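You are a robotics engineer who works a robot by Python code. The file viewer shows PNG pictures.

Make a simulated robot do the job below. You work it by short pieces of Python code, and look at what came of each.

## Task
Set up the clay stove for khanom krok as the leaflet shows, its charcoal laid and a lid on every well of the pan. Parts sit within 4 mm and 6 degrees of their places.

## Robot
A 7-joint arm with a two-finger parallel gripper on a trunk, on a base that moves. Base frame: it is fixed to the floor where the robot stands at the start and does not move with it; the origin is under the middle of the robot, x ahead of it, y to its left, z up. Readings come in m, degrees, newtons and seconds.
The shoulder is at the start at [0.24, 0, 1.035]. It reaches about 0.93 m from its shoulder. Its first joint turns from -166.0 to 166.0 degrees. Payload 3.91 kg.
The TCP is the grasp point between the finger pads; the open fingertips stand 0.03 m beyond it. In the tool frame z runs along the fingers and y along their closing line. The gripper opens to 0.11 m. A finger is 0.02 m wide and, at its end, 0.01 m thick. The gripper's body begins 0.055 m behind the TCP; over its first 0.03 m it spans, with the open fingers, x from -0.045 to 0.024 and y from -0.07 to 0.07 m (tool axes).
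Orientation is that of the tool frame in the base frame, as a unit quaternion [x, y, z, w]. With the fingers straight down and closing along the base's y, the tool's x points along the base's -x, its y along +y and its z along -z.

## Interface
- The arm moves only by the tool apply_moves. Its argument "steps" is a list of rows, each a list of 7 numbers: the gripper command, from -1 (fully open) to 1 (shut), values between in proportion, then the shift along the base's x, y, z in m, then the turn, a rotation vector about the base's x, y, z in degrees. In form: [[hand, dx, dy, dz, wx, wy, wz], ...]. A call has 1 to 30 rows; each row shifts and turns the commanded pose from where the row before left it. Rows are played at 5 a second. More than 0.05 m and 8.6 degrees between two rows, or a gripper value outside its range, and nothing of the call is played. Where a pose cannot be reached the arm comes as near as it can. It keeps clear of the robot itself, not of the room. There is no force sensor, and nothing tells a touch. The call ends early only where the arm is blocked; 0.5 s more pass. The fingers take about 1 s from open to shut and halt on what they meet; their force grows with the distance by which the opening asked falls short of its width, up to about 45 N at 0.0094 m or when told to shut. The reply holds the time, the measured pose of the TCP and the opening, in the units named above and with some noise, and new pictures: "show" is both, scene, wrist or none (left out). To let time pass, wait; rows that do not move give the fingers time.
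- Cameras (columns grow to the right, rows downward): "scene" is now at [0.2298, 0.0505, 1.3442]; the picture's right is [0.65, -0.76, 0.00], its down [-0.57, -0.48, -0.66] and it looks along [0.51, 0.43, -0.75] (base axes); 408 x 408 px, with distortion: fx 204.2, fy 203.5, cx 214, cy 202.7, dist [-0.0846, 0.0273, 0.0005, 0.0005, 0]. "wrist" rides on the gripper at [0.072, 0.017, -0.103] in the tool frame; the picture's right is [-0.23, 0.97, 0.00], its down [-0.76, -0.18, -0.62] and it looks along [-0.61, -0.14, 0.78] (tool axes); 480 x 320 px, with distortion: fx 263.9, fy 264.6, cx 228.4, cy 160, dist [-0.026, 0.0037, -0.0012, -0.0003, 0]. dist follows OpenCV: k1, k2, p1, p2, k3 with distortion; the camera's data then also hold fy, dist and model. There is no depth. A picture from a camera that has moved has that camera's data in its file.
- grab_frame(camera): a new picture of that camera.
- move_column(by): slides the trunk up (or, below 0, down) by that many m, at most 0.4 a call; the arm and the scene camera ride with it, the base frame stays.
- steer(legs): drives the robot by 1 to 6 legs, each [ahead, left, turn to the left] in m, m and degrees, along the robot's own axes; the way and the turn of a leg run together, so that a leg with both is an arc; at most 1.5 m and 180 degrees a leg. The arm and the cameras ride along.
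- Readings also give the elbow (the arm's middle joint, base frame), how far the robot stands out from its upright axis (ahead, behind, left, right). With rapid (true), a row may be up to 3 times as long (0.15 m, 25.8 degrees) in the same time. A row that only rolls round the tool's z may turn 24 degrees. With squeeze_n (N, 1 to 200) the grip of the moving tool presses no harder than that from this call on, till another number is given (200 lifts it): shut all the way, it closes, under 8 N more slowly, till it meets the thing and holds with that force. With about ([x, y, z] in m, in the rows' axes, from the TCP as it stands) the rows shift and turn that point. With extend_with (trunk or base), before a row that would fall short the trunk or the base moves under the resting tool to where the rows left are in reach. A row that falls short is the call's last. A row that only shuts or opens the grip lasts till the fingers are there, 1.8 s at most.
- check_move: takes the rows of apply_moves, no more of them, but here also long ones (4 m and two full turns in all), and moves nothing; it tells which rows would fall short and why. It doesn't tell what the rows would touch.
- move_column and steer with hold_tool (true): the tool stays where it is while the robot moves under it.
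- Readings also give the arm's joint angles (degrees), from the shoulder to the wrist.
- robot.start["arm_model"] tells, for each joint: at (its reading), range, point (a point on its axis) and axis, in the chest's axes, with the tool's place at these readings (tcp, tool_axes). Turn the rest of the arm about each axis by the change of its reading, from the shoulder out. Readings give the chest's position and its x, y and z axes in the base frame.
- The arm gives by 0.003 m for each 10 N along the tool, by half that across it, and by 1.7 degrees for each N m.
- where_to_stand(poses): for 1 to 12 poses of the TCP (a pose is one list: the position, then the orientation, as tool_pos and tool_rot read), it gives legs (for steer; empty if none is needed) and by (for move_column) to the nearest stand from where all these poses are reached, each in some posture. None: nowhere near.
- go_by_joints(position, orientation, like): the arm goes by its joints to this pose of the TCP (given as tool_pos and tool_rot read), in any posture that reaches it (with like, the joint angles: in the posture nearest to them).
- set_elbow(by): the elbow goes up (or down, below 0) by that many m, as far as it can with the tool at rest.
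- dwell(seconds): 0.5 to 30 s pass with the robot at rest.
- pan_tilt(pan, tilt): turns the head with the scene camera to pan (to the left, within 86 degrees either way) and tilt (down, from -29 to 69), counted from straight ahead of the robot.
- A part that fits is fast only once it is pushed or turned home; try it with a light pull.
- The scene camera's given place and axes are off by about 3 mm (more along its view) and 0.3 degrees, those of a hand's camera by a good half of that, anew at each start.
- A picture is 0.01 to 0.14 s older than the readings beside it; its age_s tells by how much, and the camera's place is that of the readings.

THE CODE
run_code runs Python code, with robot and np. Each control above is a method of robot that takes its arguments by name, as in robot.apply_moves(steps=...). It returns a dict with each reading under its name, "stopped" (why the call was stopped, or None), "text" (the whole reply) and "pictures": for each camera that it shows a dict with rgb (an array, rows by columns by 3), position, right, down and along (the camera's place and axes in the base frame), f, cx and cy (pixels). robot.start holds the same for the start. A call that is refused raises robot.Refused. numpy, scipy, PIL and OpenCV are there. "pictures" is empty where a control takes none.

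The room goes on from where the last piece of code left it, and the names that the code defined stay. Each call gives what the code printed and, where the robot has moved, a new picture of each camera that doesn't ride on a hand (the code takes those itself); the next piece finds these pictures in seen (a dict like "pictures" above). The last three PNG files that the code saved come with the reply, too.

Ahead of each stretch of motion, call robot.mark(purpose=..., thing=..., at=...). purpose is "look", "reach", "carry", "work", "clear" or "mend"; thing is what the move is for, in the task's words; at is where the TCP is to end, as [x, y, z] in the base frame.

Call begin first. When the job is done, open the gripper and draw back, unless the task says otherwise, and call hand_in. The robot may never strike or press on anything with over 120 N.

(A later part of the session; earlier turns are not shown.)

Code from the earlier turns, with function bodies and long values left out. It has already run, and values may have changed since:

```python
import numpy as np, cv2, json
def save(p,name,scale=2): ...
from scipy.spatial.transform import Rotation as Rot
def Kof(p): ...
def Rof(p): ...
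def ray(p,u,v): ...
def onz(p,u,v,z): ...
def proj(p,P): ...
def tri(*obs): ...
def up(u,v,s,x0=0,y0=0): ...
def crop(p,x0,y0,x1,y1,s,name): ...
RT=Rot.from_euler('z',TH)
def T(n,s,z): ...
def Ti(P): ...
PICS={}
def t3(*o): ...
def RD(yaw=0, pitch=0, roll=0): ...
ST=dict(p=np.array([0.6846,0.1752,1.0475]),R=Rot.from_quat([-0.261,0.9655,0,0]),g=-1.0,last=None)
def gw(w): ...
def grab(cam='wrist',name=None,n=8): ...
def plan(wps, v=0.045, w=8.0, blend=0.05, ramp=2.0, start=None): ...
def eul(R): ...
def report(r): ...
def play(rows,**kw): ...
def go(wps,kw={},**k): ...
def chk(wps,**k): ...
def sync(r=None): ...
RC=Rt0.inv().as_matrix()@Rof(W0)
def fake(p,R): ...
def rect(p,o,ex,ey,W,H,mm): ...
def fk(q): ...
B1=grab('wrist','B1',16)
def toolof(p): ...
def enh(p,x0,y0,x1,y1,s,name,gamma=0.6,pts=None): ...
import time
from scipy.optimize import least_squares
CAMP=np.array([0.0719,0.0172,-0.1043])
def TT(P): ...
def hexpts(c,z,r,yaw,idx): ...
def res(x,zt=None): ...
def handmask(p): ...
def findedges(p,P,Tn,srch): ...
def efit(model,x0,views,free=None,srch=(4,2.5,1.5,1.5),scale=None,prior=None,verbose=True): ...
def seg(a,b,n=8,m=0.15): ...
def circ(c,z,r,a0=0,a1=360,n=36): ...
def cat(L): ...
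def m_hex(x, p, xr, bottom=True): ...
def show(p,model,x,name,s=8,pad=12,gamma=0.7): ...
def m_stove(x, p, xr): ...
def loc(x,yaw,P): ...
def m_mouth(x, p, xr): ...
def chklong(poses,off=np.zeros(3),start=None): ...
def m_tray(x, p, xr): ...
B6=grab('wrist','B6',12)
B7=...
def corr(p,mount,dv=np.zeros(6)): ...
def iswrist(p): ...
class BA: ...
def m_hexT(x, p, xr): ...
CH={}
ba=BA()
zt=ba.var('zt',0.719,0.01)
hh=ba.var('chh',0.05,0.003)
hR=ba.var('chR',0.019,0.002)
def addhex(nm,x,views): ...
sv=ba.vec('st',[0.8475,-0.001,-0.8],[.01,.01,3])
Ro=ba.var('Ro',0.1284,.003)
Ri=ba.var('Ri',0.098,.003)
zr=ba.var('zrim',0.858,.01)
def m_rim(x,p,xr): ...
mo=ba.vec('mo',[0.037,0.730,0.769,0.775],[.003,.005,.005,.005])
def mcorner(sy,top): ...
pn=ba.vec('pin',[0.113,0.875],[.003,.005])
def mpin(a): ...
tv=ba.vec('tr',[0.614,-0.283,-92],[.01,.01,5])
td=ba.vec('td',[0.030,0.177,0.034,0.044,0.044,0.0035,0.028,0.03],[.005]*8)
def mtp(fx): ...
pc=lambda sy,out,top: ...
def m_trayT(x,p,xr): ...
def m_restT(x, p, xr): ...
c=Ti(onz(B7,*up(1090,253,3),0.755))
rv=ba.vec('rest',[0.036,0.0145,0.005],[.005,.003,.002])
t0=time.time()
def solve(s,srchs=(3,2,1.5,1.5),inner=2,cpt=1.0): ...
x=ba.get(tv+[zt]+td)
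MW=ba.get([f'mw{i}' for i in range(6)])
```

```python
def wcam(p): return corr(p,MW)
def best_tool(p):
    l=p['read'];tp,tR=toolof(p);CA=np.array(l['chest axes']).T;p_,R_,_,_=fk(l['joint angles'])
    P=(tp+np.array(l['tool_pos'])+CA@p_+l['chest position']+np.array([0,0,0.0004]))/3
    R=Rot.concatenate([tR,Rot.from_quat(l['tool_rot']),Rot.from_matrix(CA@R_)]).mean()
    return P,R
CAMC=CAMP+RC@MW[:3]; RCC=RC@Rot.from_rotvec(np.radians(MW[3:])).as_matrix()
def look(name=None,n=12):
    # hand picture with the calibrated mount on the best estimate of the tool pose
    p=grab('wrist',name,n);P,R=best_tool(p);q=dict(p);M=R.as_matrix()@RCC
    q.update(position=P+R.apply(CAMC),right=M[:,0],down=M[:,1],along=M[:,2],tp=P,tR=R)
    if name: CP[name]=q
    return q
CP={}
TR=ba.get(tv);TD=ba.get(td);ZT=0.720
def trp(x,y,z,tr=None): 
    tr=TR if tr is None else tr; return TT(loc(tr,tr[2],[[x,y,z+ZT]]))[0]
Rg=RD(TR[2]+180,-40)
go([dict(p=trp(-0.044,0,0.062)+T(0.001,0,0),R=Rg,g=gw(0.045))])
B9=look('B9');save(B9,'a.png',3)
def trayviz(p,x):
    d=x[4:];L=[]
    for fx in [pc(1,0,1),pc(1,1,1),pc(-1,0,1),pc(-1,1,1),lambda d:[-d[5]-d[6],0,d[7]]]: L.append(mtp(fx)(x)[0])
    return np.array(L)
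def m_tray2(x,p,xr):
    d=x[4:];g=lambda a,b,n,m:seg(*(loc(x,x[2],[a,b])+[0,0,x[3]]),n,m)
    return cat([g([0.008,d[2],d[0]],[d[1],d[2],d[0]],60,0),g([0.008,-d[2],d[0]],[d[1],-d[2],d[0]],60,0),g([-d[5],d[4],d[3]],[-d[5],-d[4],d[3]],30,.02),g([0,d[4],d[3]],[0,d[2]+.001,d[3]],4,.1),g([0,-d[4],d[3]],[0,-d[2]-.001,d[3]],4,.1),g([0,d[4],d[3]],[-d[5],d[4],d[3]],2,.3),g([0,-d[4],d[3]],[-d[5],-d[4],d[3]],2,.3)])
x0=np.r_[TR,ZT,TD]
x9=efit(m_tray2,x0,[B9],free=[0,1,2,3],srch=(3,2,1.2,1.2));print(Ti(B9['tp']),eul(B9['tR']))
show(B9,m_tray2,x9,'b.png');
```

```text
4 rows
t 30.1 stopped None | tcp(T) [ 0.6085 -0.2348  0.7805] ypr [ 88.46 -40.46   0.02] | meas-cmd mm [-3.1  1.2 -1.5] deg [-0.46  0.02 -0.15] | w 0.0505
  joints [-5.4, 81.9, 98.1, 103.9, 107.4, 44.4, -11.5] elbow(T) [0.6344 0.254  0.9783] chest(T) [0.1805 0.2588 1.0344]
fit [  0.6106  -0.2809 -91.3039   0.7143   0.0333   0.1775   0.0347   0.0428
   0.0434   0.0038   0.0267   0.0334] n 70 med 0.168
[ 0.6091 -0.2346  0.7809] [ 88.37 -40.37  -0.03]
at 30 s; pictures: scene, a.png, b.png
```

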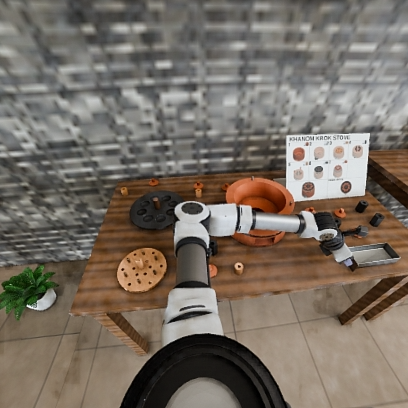

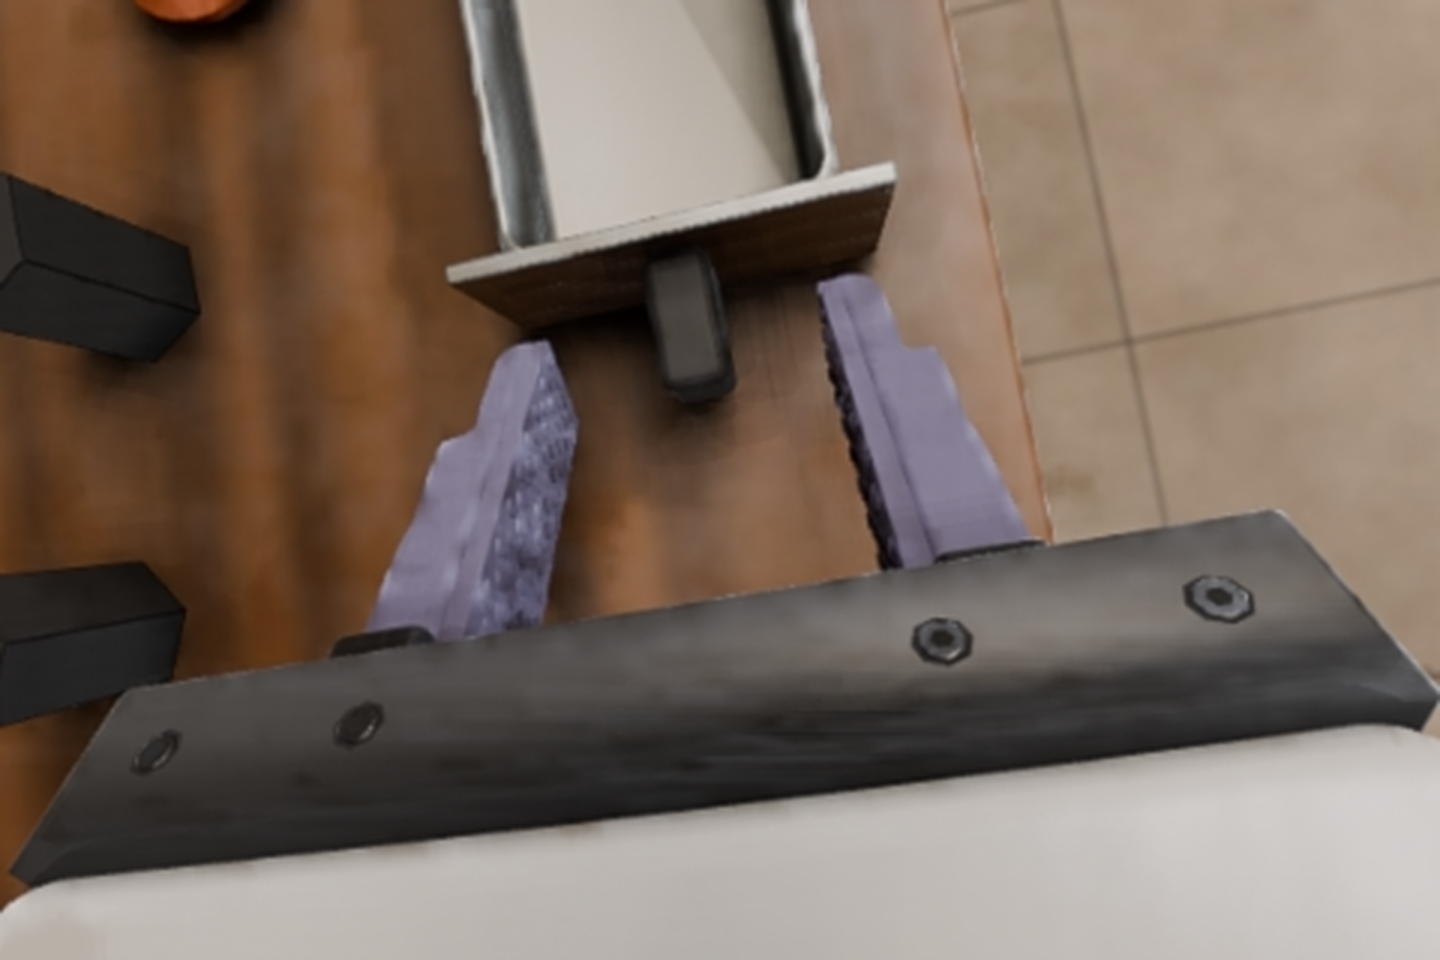

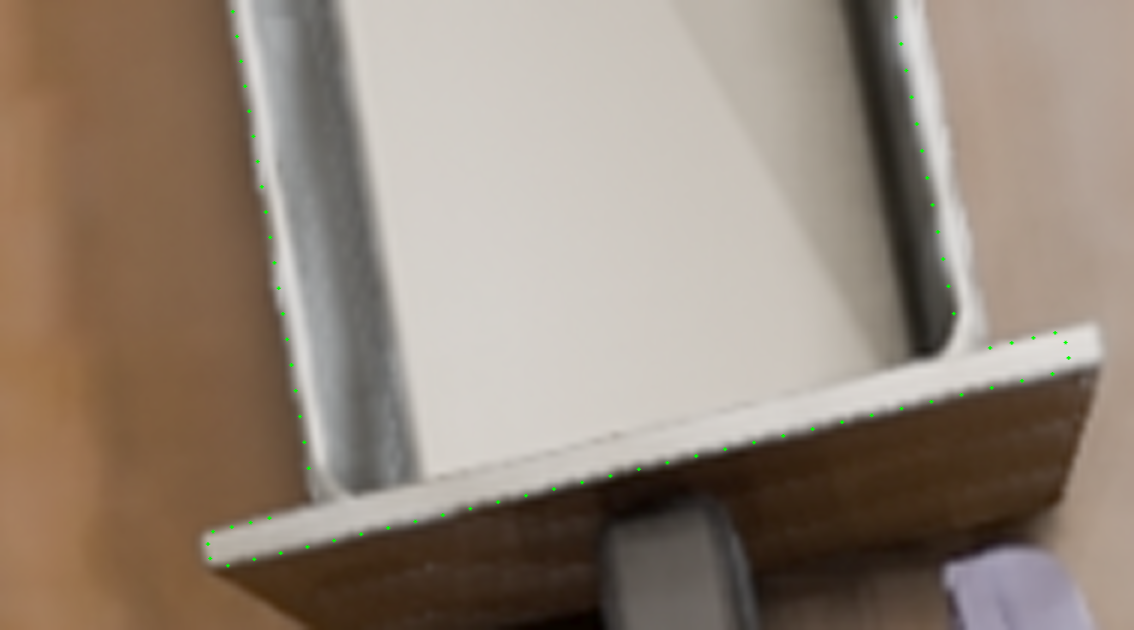

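```python
print(proj(B9,trayviz(B9,x0))*3+1)
x9=efit(m_tray2,x0,[B9],free=[0,1,2,3],srch=(1,1,1));show(B9,m_tray2,x9,'b.png');
```

```text
[[440.5435 260.2759]
 [443.5584 278.9781]
 [885.9493 155.3756]
 [889.9167 175.498 ]
 [689.602  375.3832]]
fit [  0.609   -0.277  -91.1385   0.7187   0.0333   0.1775   0.0347   0.0428
   0.0434   0.0038   0.0267   0.0334] n 47 med 0.221
at 30 s; pictures: b.png
```

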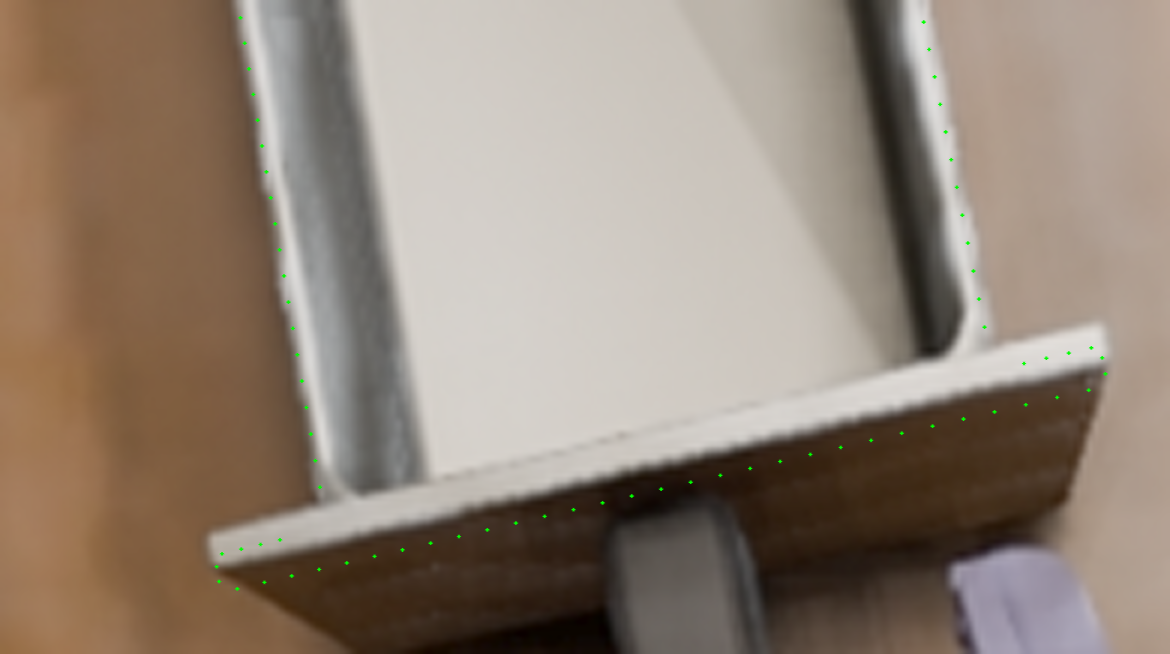

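```python
x1=x0.copy();x1[:2]=[0.6088,-0.279]
x9=efit(m_tray2,x1,[B9],free=[0,1,2,3],srch=(1,1,1))
tr9=x9[:3].copy();tr9[2]=-91.3
def rel(q,Pt,Rt=None):
    # commanded pose that brings the true tool from its pose in picture q to Pt, Rt
    d=dict(p=ST['p']+(Pt-q['tp']))
    if Rt is not None: d['R']=Rt*q['tR'].inv()*ST['R']
    return d
d=rel(B9,trp(-0.0338,0,0.0358,tr9),RD(tr9[2]+180,-40.3));print(Ti(d['p']-ST['p']))
go([dict(**d,g=gw(0.04))],v=0.015)
B10=look('B10')
play([[1,0,0,0,0,0,0]],squeeze_n=200)
B11=look('B11');save(B10,'a.png',3);save(B11,'b.png',3)
```

```text
fit [  0.6086  -0.2787 -91.3359   0.7202   0.0333   0.1775   0.0347   0.0428
   0.0434   0.0038   0.0267   0.0334] n 71 med 0.166
[ 0.0002 -0.0103 -0.0251]
4 rows
t 31.6 stopped None | tcp(T) [ 0.6106 -0.2452  0.7572] ypr [ 88.76 -39.85   0.06] | meas-cmd mm [-1.2  1.2  0.3] deg [ 0.08  0.02 -0.18] | w 0.0416
  joints [-3.2, 80.1, 99.5, 100.6, 108.8, 43.3, -11.1] elbow(T) [0.6346 0.2426 0.9691] chest(T) [0.1806 0.2588 1.0344]
t 32.6 stopped None | tcp(T) [ 0.6105 -0.2452  0.7573] ypr [ 88.83 -39.81   0.25] | meas-cmd mm [-1.4  1.1  0.4] deg [ 0.12  0.17 -0.23] | w 0.0137
  joints [-3.2, 80.1, 99.5, 100.6, 108.6, 43.3, -11.0] elbow(T) [0.6346 0.2426 0.9691] chest(T) [0.1805 0.2588 1.0344]
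at 33 s; pictures: scene, a.png, b.png
```

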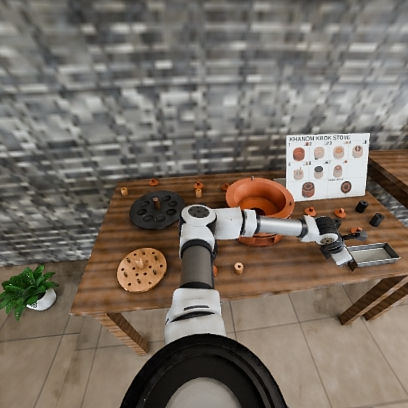

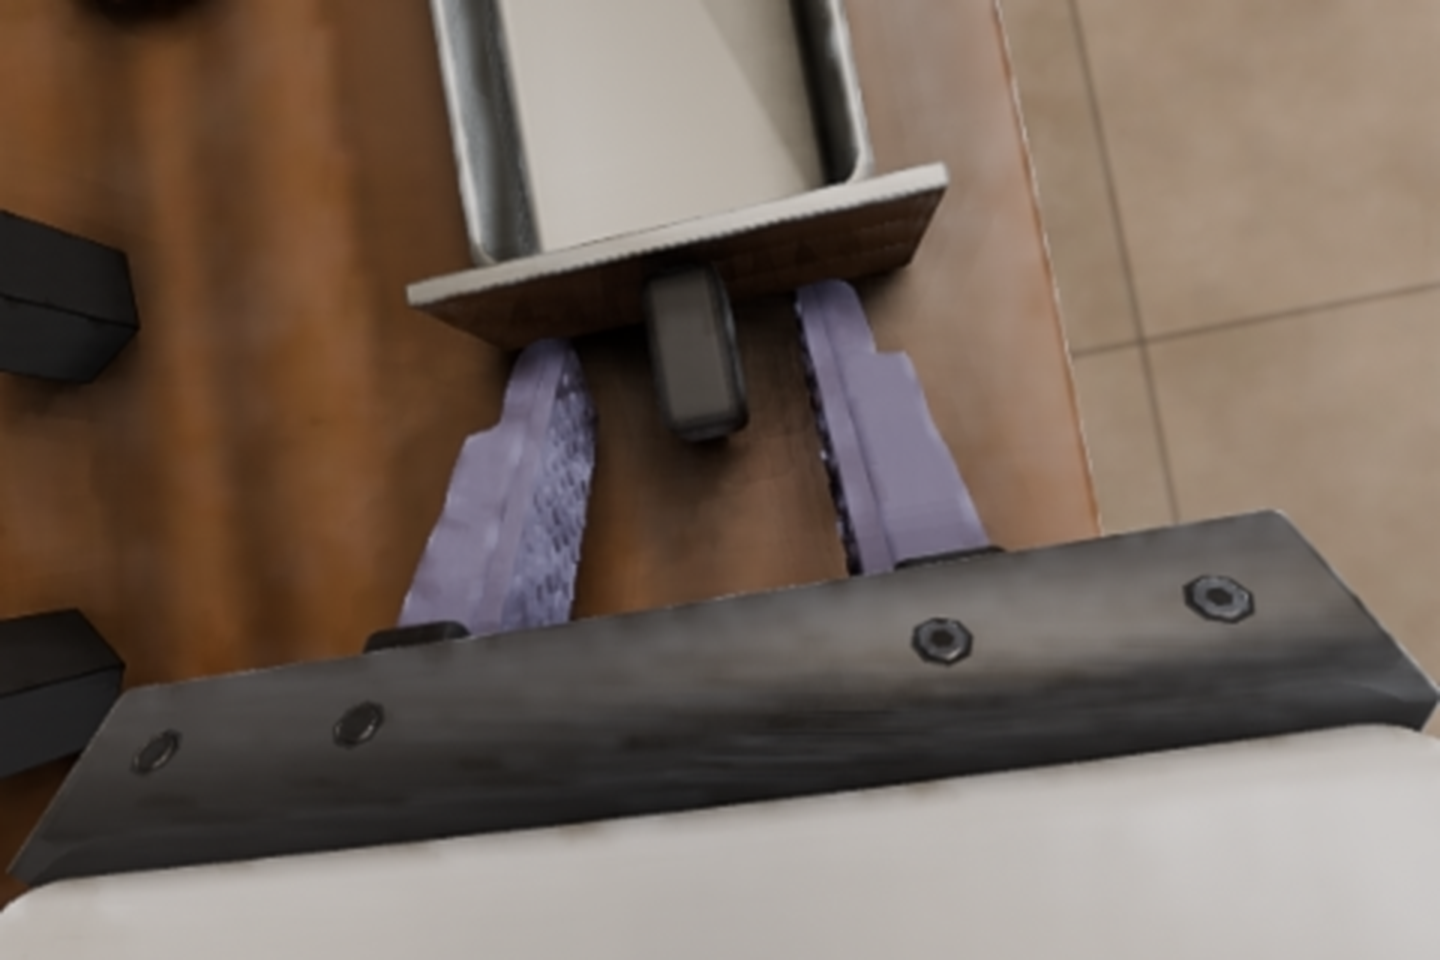

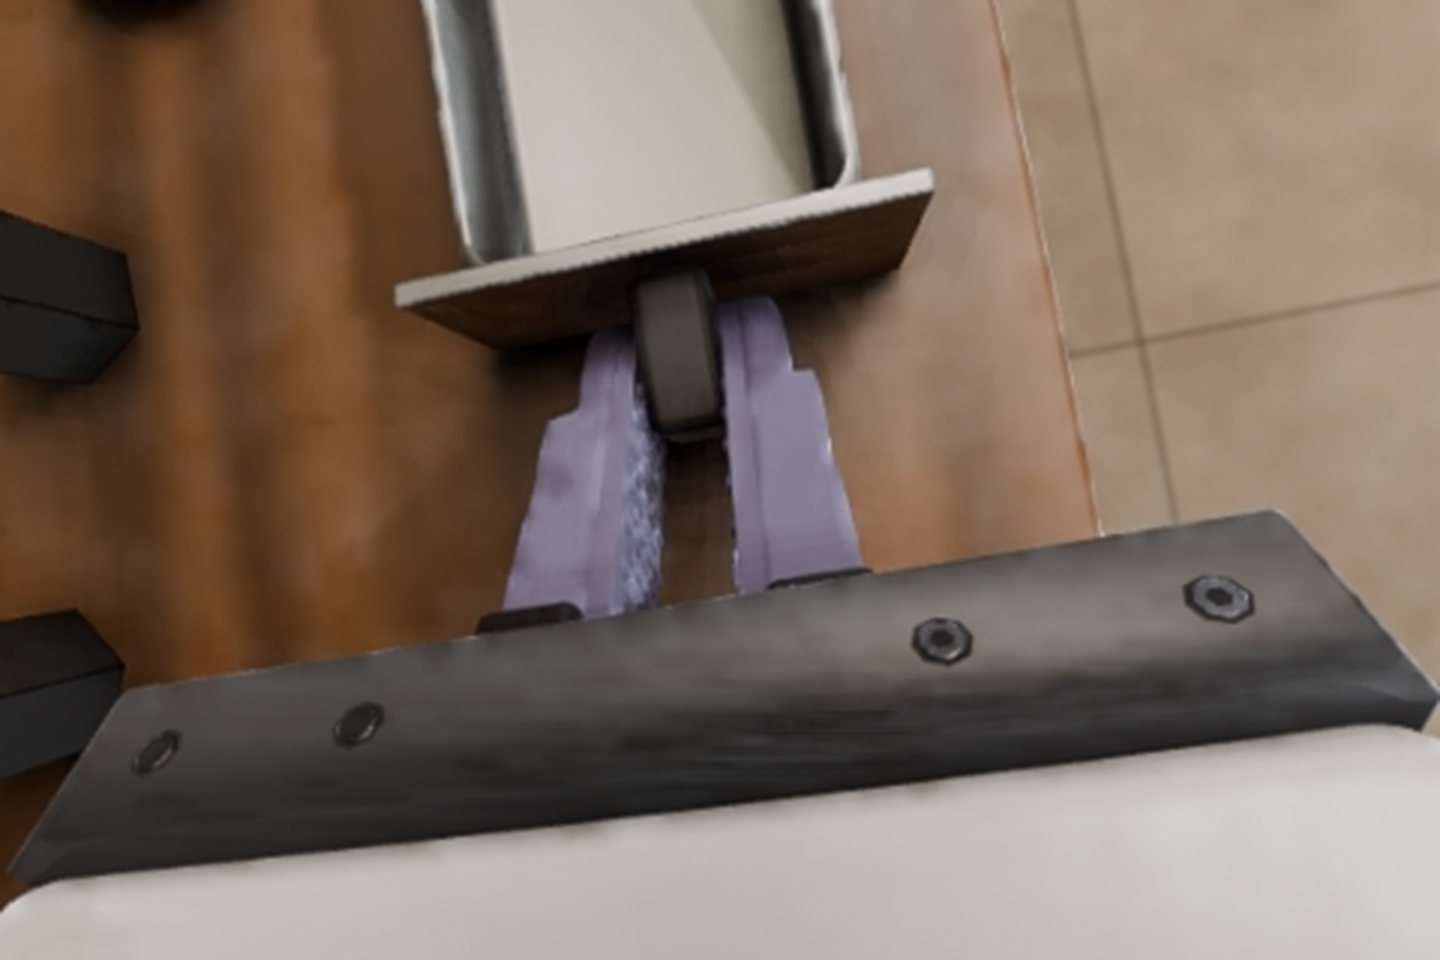

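```python
def trayfit_pts(q,pts,x):
    def res(y):
        z=x.copy();z[:4]=y;return (proj(q,trayviz(q,z)[:4])-np.array([up(*a,3) for a in pts])).ravel()
    z=x.copy();z[:4]=least_squares(res,x[:4],x_scale=[.001,.001,1,.001]).x;return z
x11=trayfit_pts(B11,[(394,287),(397,307),(928,168),(934,189)],x9);print(x11[:4])
x11=efit(m_tray2,x11,[B11],free=[0,1,2,3],srch=(1,1,1));print(Ti(B11['tp']),eul(B11['tR']))
SV=ba.get(sv);RO=ba.v['Ro'];print(SV)
def stp(x,y,z): return TT(loc(SV,SV[2],[[x,y,z]]))[0]
yw=180+SV[2];p0=Ti(ST['p'])
Rin_=RD(yw,-39.9)
wps=[dict(p=T(p0[0]-0.003,p0[1]+0.002,0.812),v=0.03,b=0.035),dict(p=T(0.525,-0.17,0.815),R=RD(138,-39.9),b=0.08),dict(p=T(0.485,-0.045,0.795),R=RD(172,-39.9),b=0.04),dict(p=stp(-RO-0.213-0.022,0,0.7705),R=Rin_,v=0.03)]
rows=plan(wps,w=7)
s_=dict(ST);mn=9
for r_ in rows:
    s_['p']=s_['p']+r_[1:4];s_['R']=Rot.from_rotvec(np.radians(r_[4:]))*s_['R'];y=eul(s_['R'])[0]-180;P=Ti(s_['p'])
    c=loc(P,y,[[0.213,0.035,0],[0.213,0,0],[0.213,-0.035,0]]);mn=min(mn,(np.hypot(c[:,0]-SV[0],c[:,1]-SV[1])-RO).min())
print('least gap to stove',mn)
c=robot.check_move(steps=rows);print(c['text'])
if 'every row' in c['text'] and mn>0.015:
    robot.mark(purpose='carry',thing='ash tray',at=list(stp(-RO-0.034,0,0.766)))
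    play(rows);B12=look('B12');S8=grab('scene','S8',16);save(B12,'a.png',3);crop(S8,210,190,330,330,8,'b.png')
```

```text
[  0.6103  -0.2786 -91.6248   0.72  ]
fit [  0.6102  -0.2785 -91.8653   0.7206   0.0333   0.1775   0.0347   0.0428
   0.0434   0.0038   0.0267   0.0334] n 64 med 0.154
[ 0.611  -0.2455  0.7569] [ 88.69 -39.84   0.11]
[ 0.8459 -0.0029 -1.2865]
least gap to stove 0.01842818808584934
every row is in reach
t 36.7 stopped None | tcp(T) [0.4809 0.0058 0.7688] ypr [178.76 -39.79   0.19] | meas-cmd mm [-1.5  0.6 -1.7] deg [-0.14  0.12 -0.07] | w 0.0137
  joints [5.5, 96.2, 115.8, 145.8, 126.9, 105.8, -152.3] elbow(T) [0.6338 0.1938 1.0571] chest(T) [0.1801 0.258  1.0339]
at 37 s; pictures: scene, a.png, b.png
```

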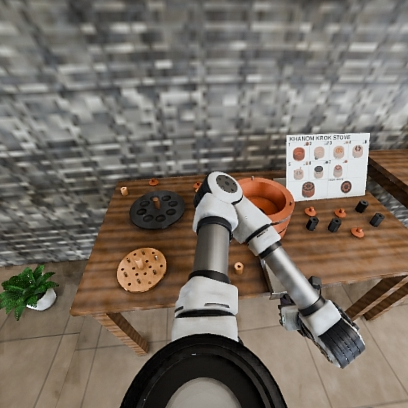

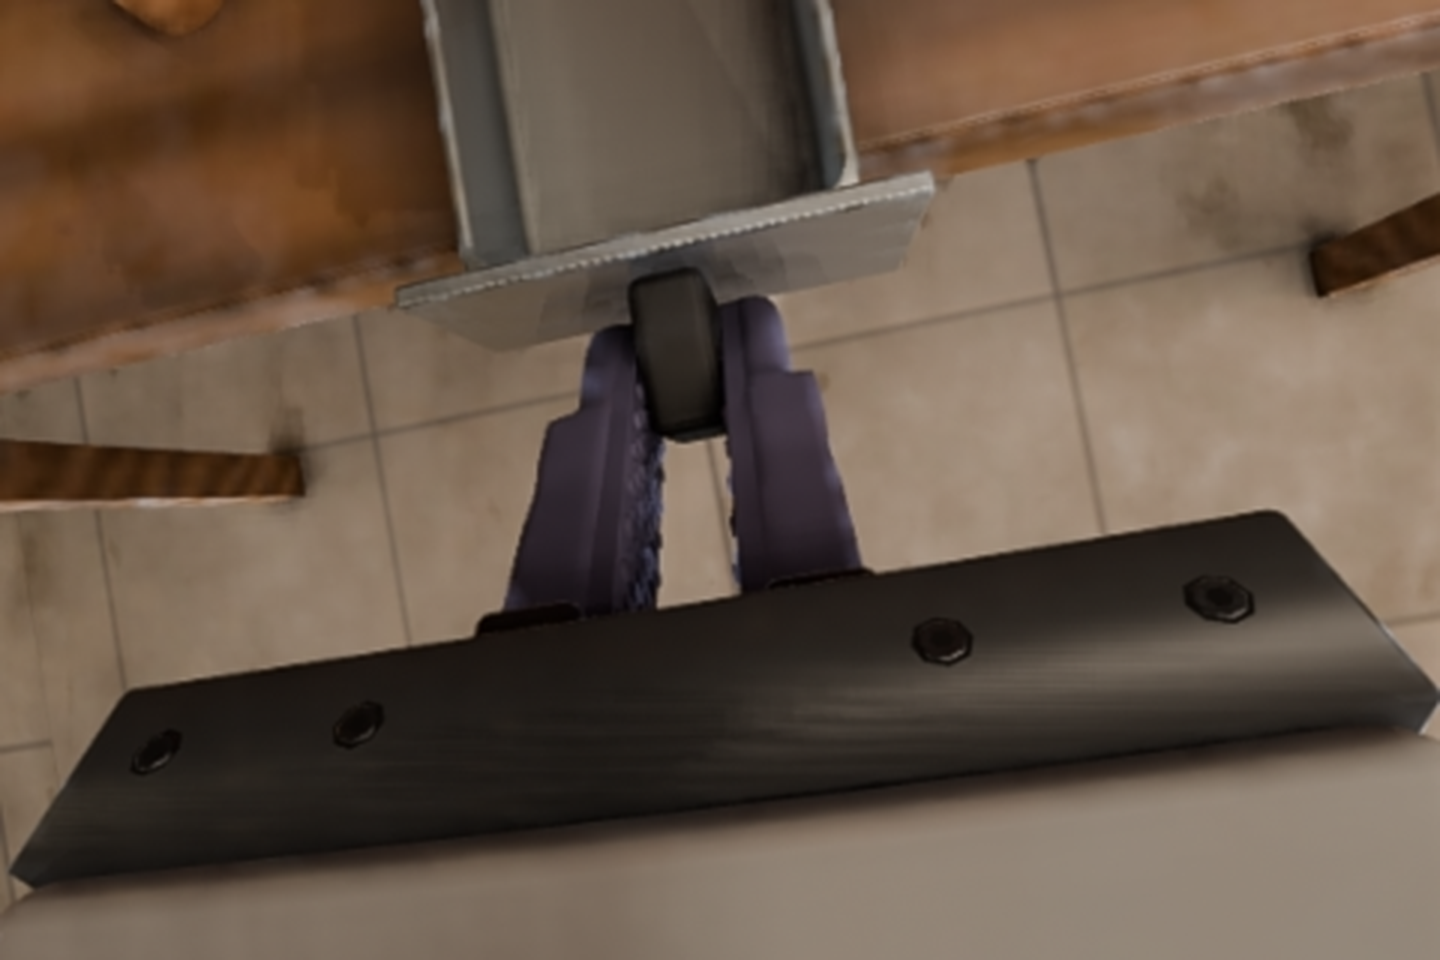

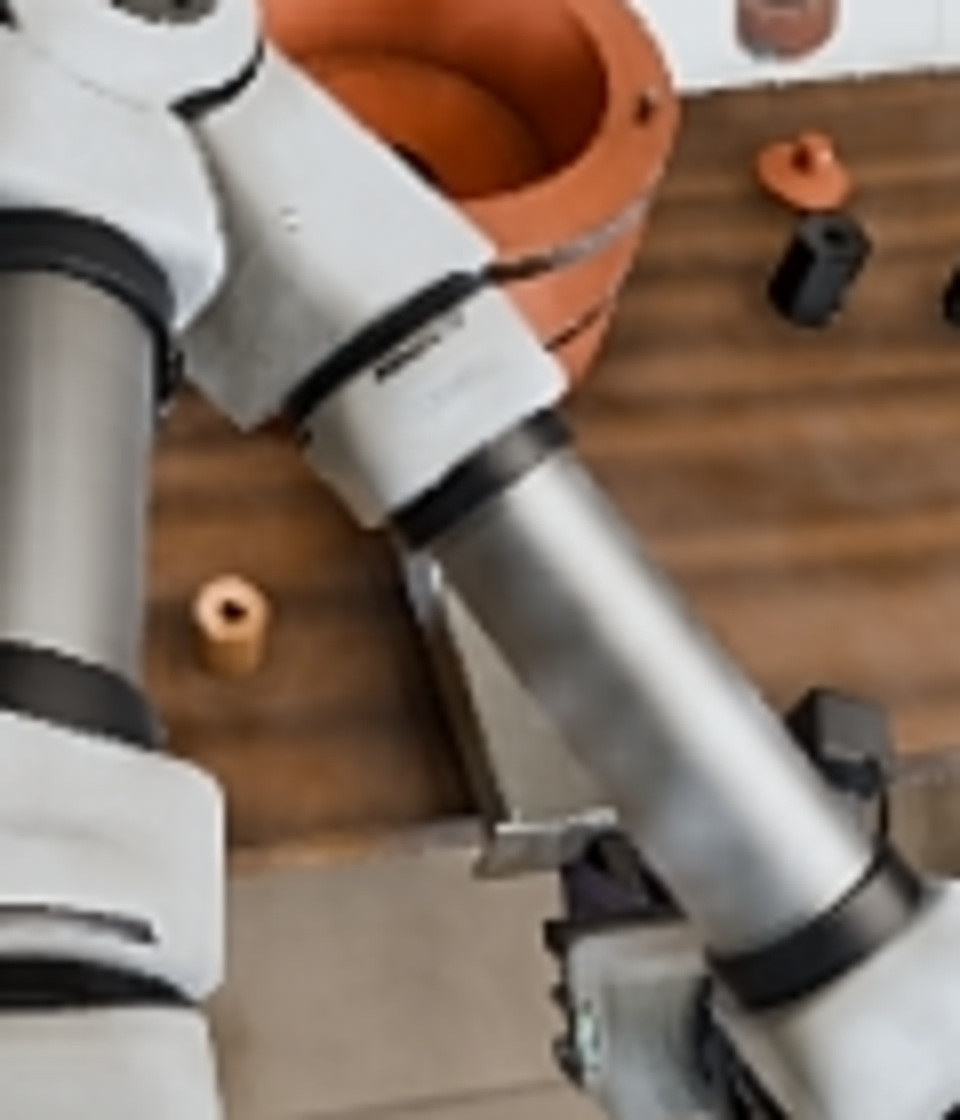

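```python
def m_tray6(x,p,xr):
    # n,s,yaw,z,pitch(up),roll, wl, wr, fl, fr, plateh, plate hw, t
    M=Rot.from_euler('ZYX',[x[2],-x[4],x[5]],degrees=True);o=np.array([x[0],x[1],x[3]])
    g=lambda a,b,n,m:seg(*(M.apply([a,b])+o),n,m);h=TD[0]
    return cat([g([0.008,x[6],h],[0.06,x[6],h],30,0),g([0.008,-x[7],h],[0.06,-x[7],h],30,0),g([0.02,x[8],.002],[0.07,x[8],.002],30,0),g([0.02,-x[9],.002],[0.07,-x[9],.002],30,0),
      g([-x[12],x[11],x[10]],[-x[12],-x[11],x[10]],30,.02),g([0,x[11],x[10]],[0,.036,x[10]],4,.1),g([0,-x[11],x[10]],[0,-.036,x[10]],4,.1),
      g([-x[12],x[11],x[10]],[-x[12],x[11],0],12,.1),g([-x[12],-x[11],x[10]],[-x[12],-x[11],0],12,.1),g([-x[12],x[11],0],[-x[12],.022,0],8,.1),g([-x[12],-x[11],0],[-x[12],-.022,0],8,.1)])
y0=np.r_[x11[:4],0,0,0.0347,0.0347,0.032,0.032,TD[3],TD[4],TD[5]]
y11=efit(m_tray6,y0,[B11],free=[0,1,2,6,7,8,9,10,11,12],srch=(1.3,1,1,1),prior=lambda z:[(z[6]-z[7])*3000])
y11b=efit(m_tray6,y11,[B11],free=range(6),srch=(1,1))
def pose_of(y): return T(y[0],y[1],y[3]),RT*Rot.from_euler('ZYX',[y[2],-y[4],y[5]],degrees=True)
def y_of(P,R,y):
    z=y.copy();P=Ti(P);e=(RT.inv()*R).as_euler('ZYX',degrees=True);z[:6]=[P[0],P[1],e[0],P[2],-e[1],e[2]];return z
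P,R=pose_of(y11);hp=B11['tR'].inv().apply(P-B11['tp']);hR_=B11['tR'].inv()*R
yp=y_of(B12['tp']+B12['tR'].apply(hp),B12['tR']*hR_,y11);print('rigid',yp[:6])
y12=efit(m_tray6,yp,[B12],free=range(6),srch=(1.3,1,1,1))
a=show(B11,m_tray6,y11,'a.png');b=show(B12,m_tray6,y12,'b.png')
print(Ti(B12['tp']),eul(B12['tR']))
```

```text
fit [  0.6101  -0.2787 -91.8294   0.7206   0.       0.       0.0347   0.0348
   0.0313   0.0324   0.0422   0.0432   0.0037] n 160 med 0.134
fit [  0.6101  -0.2787 -91.8208   0.7205   0.0402   0.0193   0.0347   0.0348
   0.0313   0.0324   0.0422   0.0432   0.0037] n 159 med 0.124
rigid [ 0.5147  0.0051 -1.91    0.7328 -0.1635 -0.0648]
fit [ 0.5144  0.0055 -1.499   0.7332 -0.6568  0.458   0.0347  0.0348  0.0313
  0.0324  0.0422  0.0432  0.0037] n 149 med 0.173
[0.4817 0.0061 0.7693] [178.66 -39.68   0.19]
at 37 s; pictures: a.png, b.png
```

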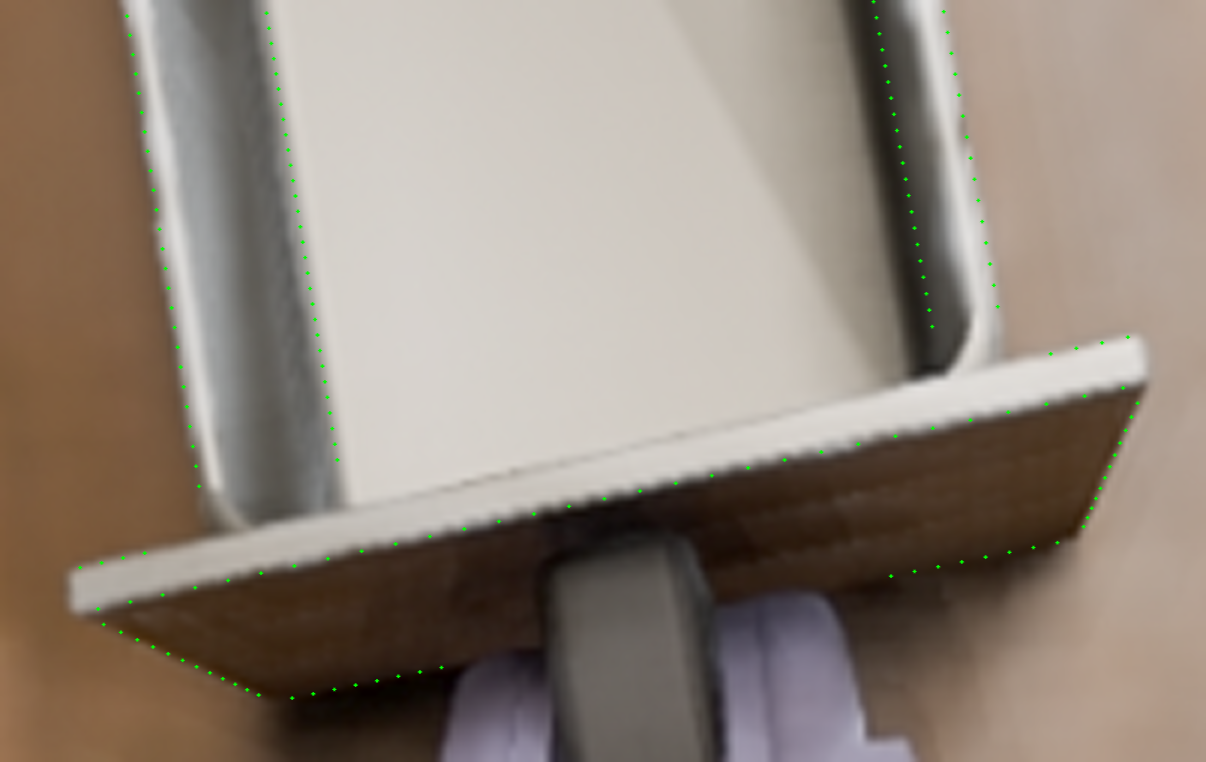

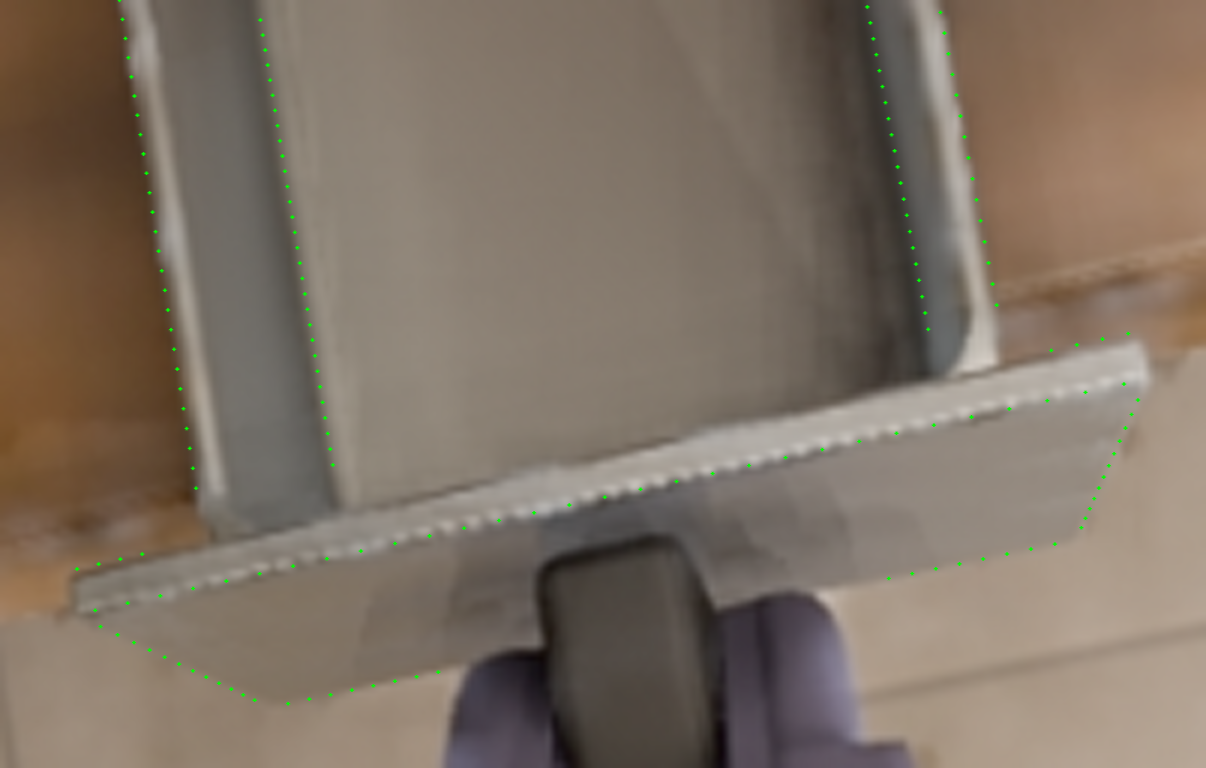

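```python
P,R=pose_of(y12);y12m=y12.copy();y12m[2]=-1.45;y12m[4]=-0.4;y12m[5]=0.2
P,R=pose_of(y12m);hp=B12['tR'].inv().apply(P-B12['tp']);hR_=B12['tR'].inv()*R
def tray_to(q,gap,zb,pitch=0.0):
    Rw=RT*Rot.from_euler('ZYX',[SV[2],-pitch,0],degrees=True);Pw=stp(-RO-gap,0,zb)
    Rt=Rw*hR_.inv();return rel(q,Pw-Rt.apply(hp),Rt)
d=tray_to(B12,0.179-0.0055-0.008,0.7328,-0.1);print(Ti(d['p']-ST['p']),eul(d['R']))
go([d],v=0.012)
B13=look('B13');S9=grab('scene','S9',16)
def traynow(q):
    y=y_of(q['tp']+q['tR'].apply(hp),q['tR']*hR_,y11);z=efit(m_tray6,y,[q],free=range(6),srch=(1.3,1,1),verbose=False)
    for nm,w in (('rigid',y),('fit',z)):
        P,R=pose_of(w);e=loc([0,0],-SV[2],[Ti(P)-[SV[0],SV[1],0],Ti(P+R.apply([0.179,0,0]))-[SV[0],SV[1],0]]);print(nm,w[:6],'plate',e[0]+[RO,0,0],'end',e[1]+[RO,0,0])
traynow(B13);save(B13,'a.png',2);crop(S9,210,190,330,330,8,'b.png')
```

```text
[ 0.0373 -0.0018 -0.0005] [179.05 -40.2    0.26]
6 rows
t 38.4 stopped None | tcp(T) [0.519  0.0036 0.7697] ypr [179.11 -40.29   0.32] | meas-cmd mm [-0.7  0.1 -0.3] deg [-0.05 -0.09  0.02] | w 0.0137
  joints [1.2, 99.2, 116.4, 143.3, 128.8, 100.8, -147.3] elbow(T) [0.6377 0.2192 1.0766] chest(T) [0.1801 0.258  1.0334]
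rigid [ 0.5524  0.0034 -1.0451  0.7342  0.2755  0.1167] plate [-0.1649 -0.0003  0.7342] end [0.0141 0.0005 0.7351]
fit [ 0.5523  0.0034 -1.1527  0.7344  0.05    0.1754] plate [-0.1651 -0.0002  0.7344] end [0.0139 0.0002 0.7345]
at 38 s; pictures: scene, a.png, b.png
```

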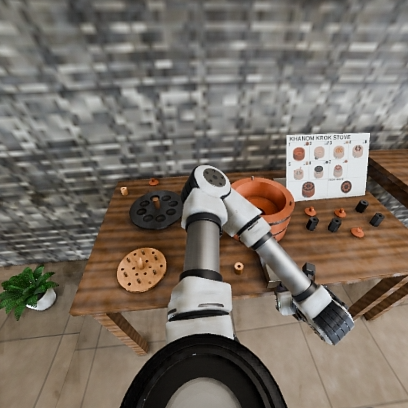

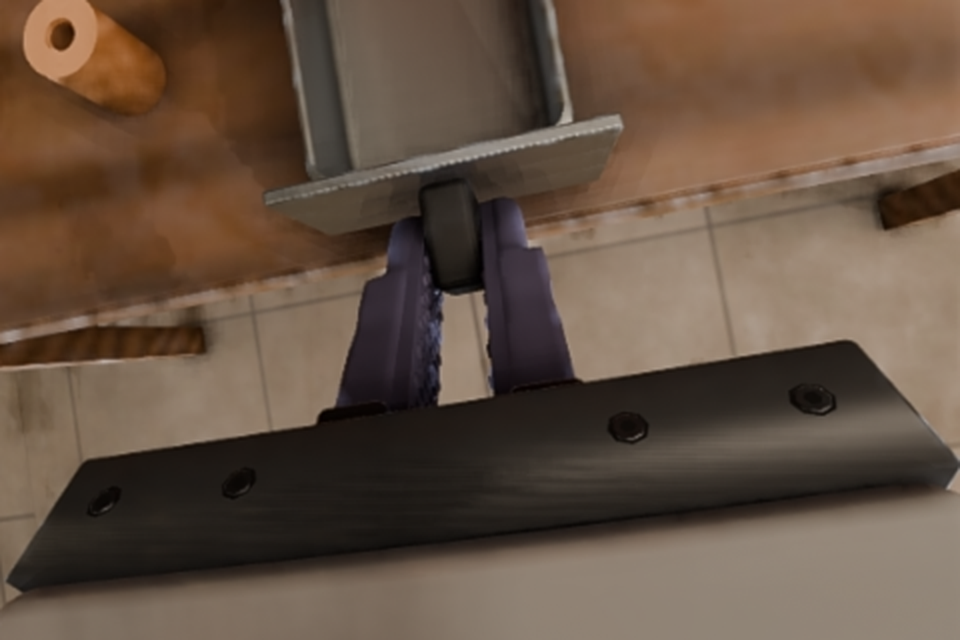

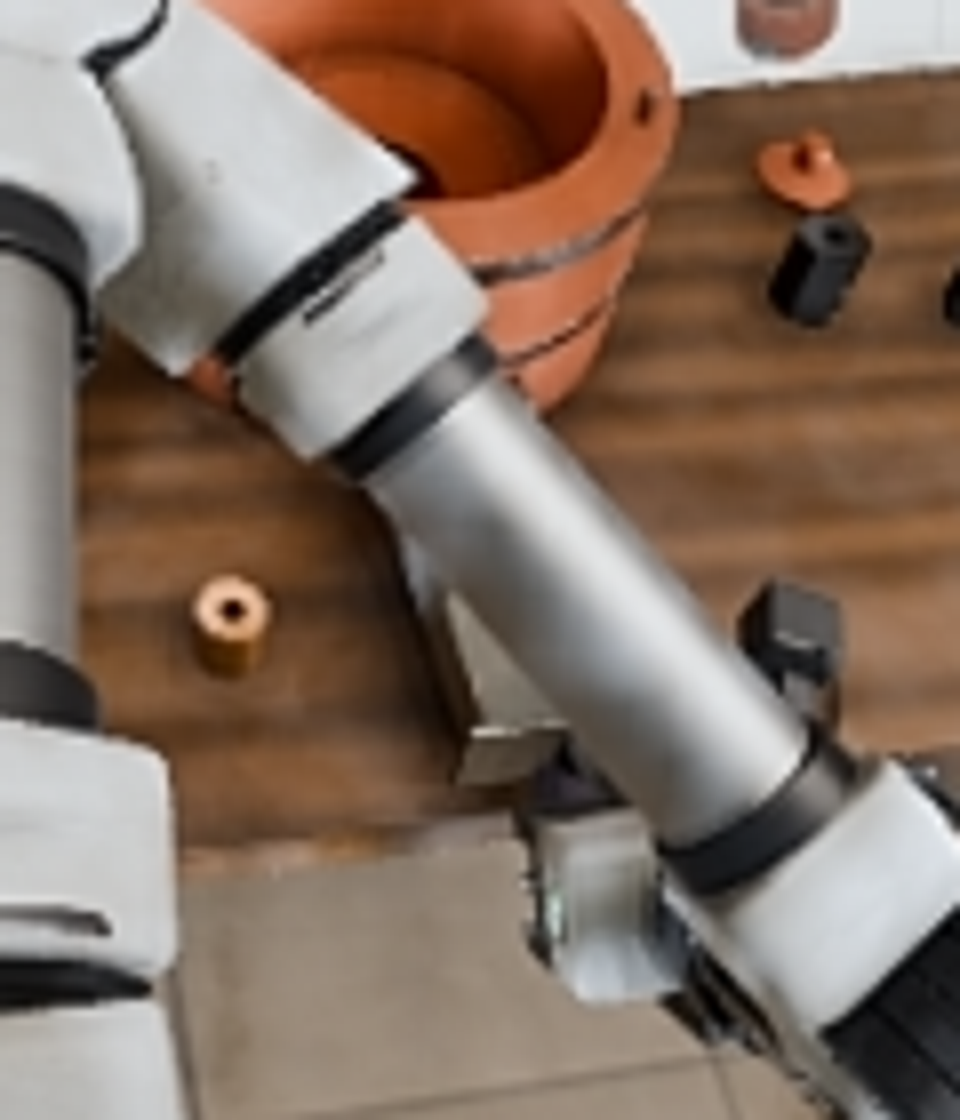

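```python
d=tray_to(B13,0.015,0.7320,-0.05);print(Ti(d['p']-ST['p']),eul(d['R']))
c=chk([d],v=0.022)
if 'every row' in c['text']:
    go([d],v=0.022)
    B14=look('B14');S10=grab('scene','S10',16);traynow(B14);save(B14,'a.png',3);crop(S10,210,170,330,310,8,'b.png')
```

```text
[ 0.1501 -0.0029 -0.0021] [178.9  -39.87   0.41]
9 every row is in reach
9 rows
t 40.5 stopped None | tcp(T) [ 0.6708 -0.0013  0.7691] ypr [178.77 -40.06   0.14] | meas-cmd mm [ 1.  -1.9  1.2] deg [ 0.21 -0.19  0.05] | w 0.0137
  joints [-11.9, 104.9, 117.5, 128.1, 132.1, 79.7, -126.2] elbow(T) [0.6324 0.2993 1.1093] chest(T) [0.1802 0.2583 1.0341]
rigid [ 0.7038 -0.0008 -1.3854  0.7329 -0.0078  0.2702] plate [-0.0135 -0.001   0.7329] end [ 0.1655 -0.0014  0.7329]
fit [ 0.7038 -0.0006 -1.3604  0.7323 -0.1865  0.5516] plate [-0.0135 -0.0009  0.7323] end [ 0.1655 -0.0011  0.7318]
at 41 s; pictures: scene, a.png, b.png
```

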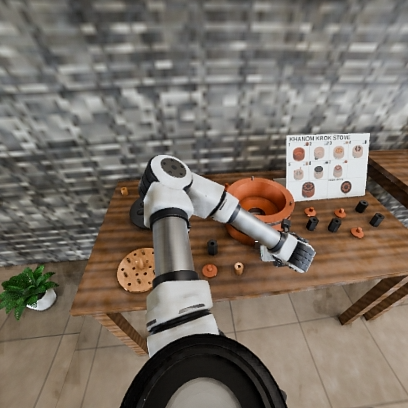

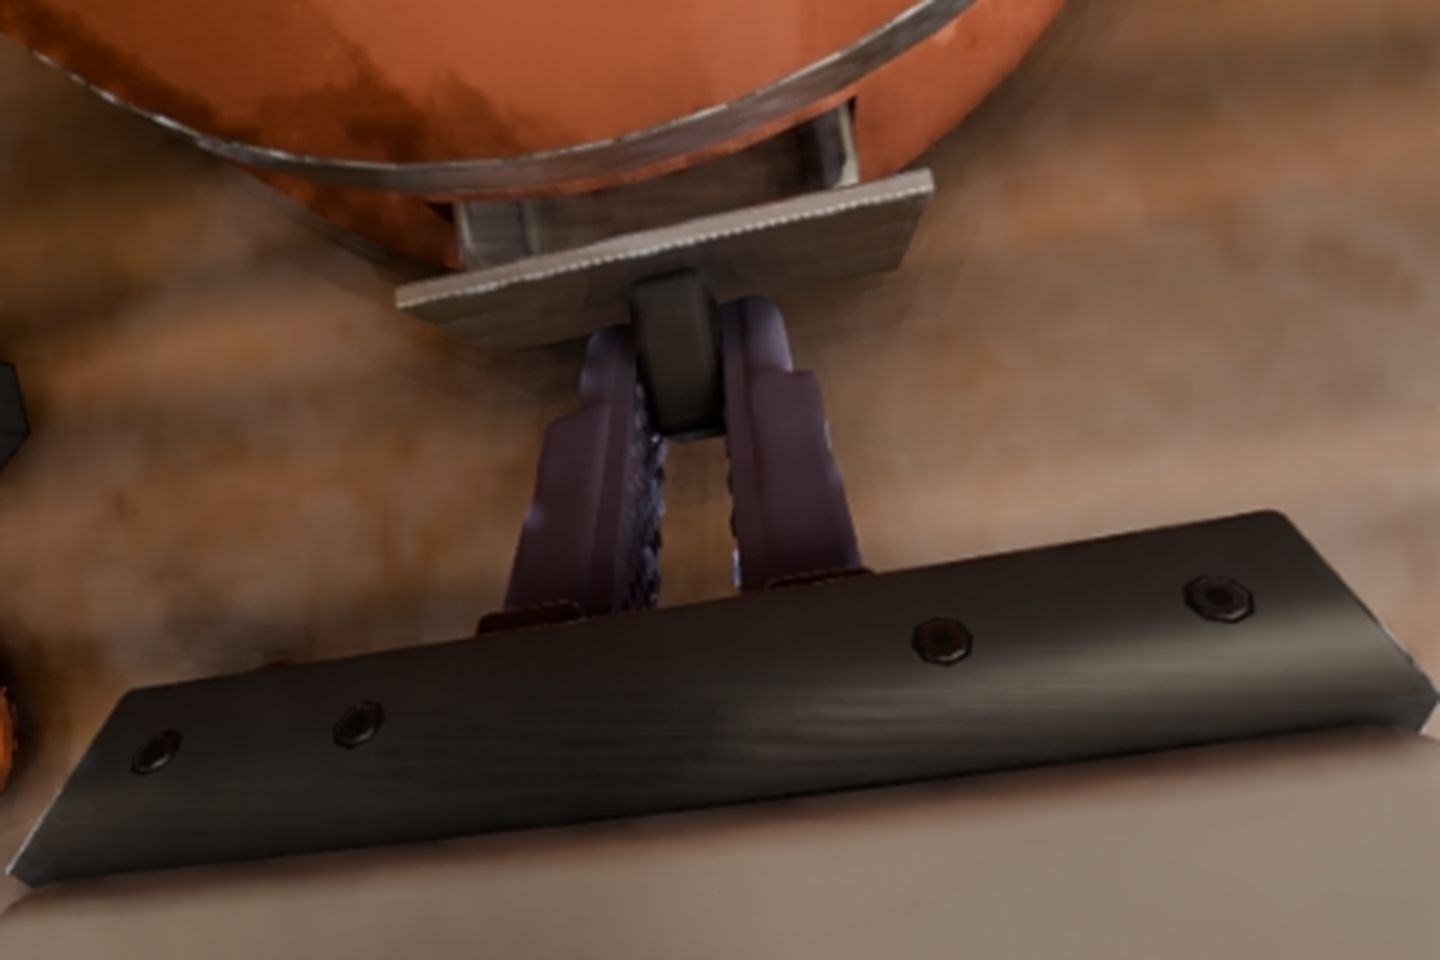

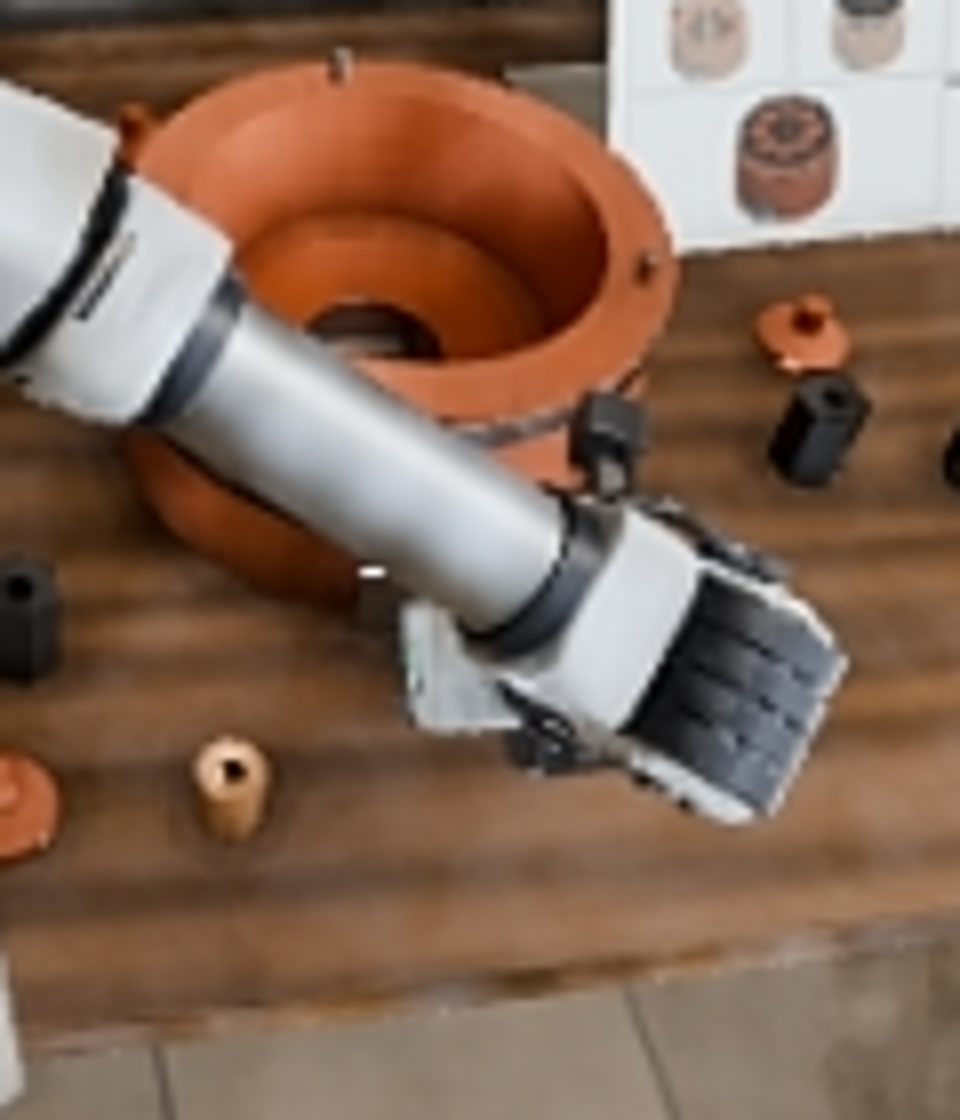

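```python
a=Ti(onz(B14,*up(427,205,3),0.7692));b=Ti(onz(B14,*up(857,96,3),0.7692));print(a,b,np.linalg.norm(a-b))
c=loc([0,0],-SV[2],[(a+b)/2-[SV[0],SV[1],0]])[0];print('mouth mid in stove axes',c,'expected x',-np.sqrt(RO**2-0.0372**2))
ex=c[0]+np.sqrt(RO**2-0.0372**2);ey=c[1]
d=tray_to(B14,-0.0018-ex,0.7293,0.0);d['p']=d['p']+T(0,ey,0);print(Ti(d['p']-ST['p']),eul(d['R']))
robot.mark(purpose='work',thing='ash tray, pushed home',at=list(d['p']))
go([d],v=0.008)
B15=look('B15');traynow(B15);save(B15,'a.png',3)
```

```text
[0.7196 0.0365 0.7692] [ 0.7186 -0.0373  0.7692] 0.07377103095639799
mouth mid in stove axes [-0.1268 -0.0003  0.7692] expected x -0.12310167393717118
[ 0.0116  0.0006 -0.0036] [179.23 -39.88   0.77]
4 rows
t 41.5 stopped None | tcp(T) [0.6783 0.002  0.7664] ypr [178.69 -40.48   0.46] | meas-cmd mm [-3.2  0.8  2.1] deg [ 0.22 -0.61 -0.34] | w 0.0137
  joints [-12.4, 104.8, 117.7, 127.3, 132.8, 78.8, -125.4] elbow(T) [0.6315 0.3021 1.1112] chest(T) [0.1806 0.2576 1.0343]
rigid [ 0.7122  0.0008 -1.5955  0.7321  0.3687  0.051 ] plate [-0.0052  0.0008  0.7321] end [ 0.1738 -0.0002  0.7333]
fit [ 0.7122  0.001  -1.362   0.7319  0.3088  0.8632] plate [-0.0052  0.0009  0.7319] end [0.1738 0.0007 0.7328]
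at 42 s; pictures: scene, a.png
```

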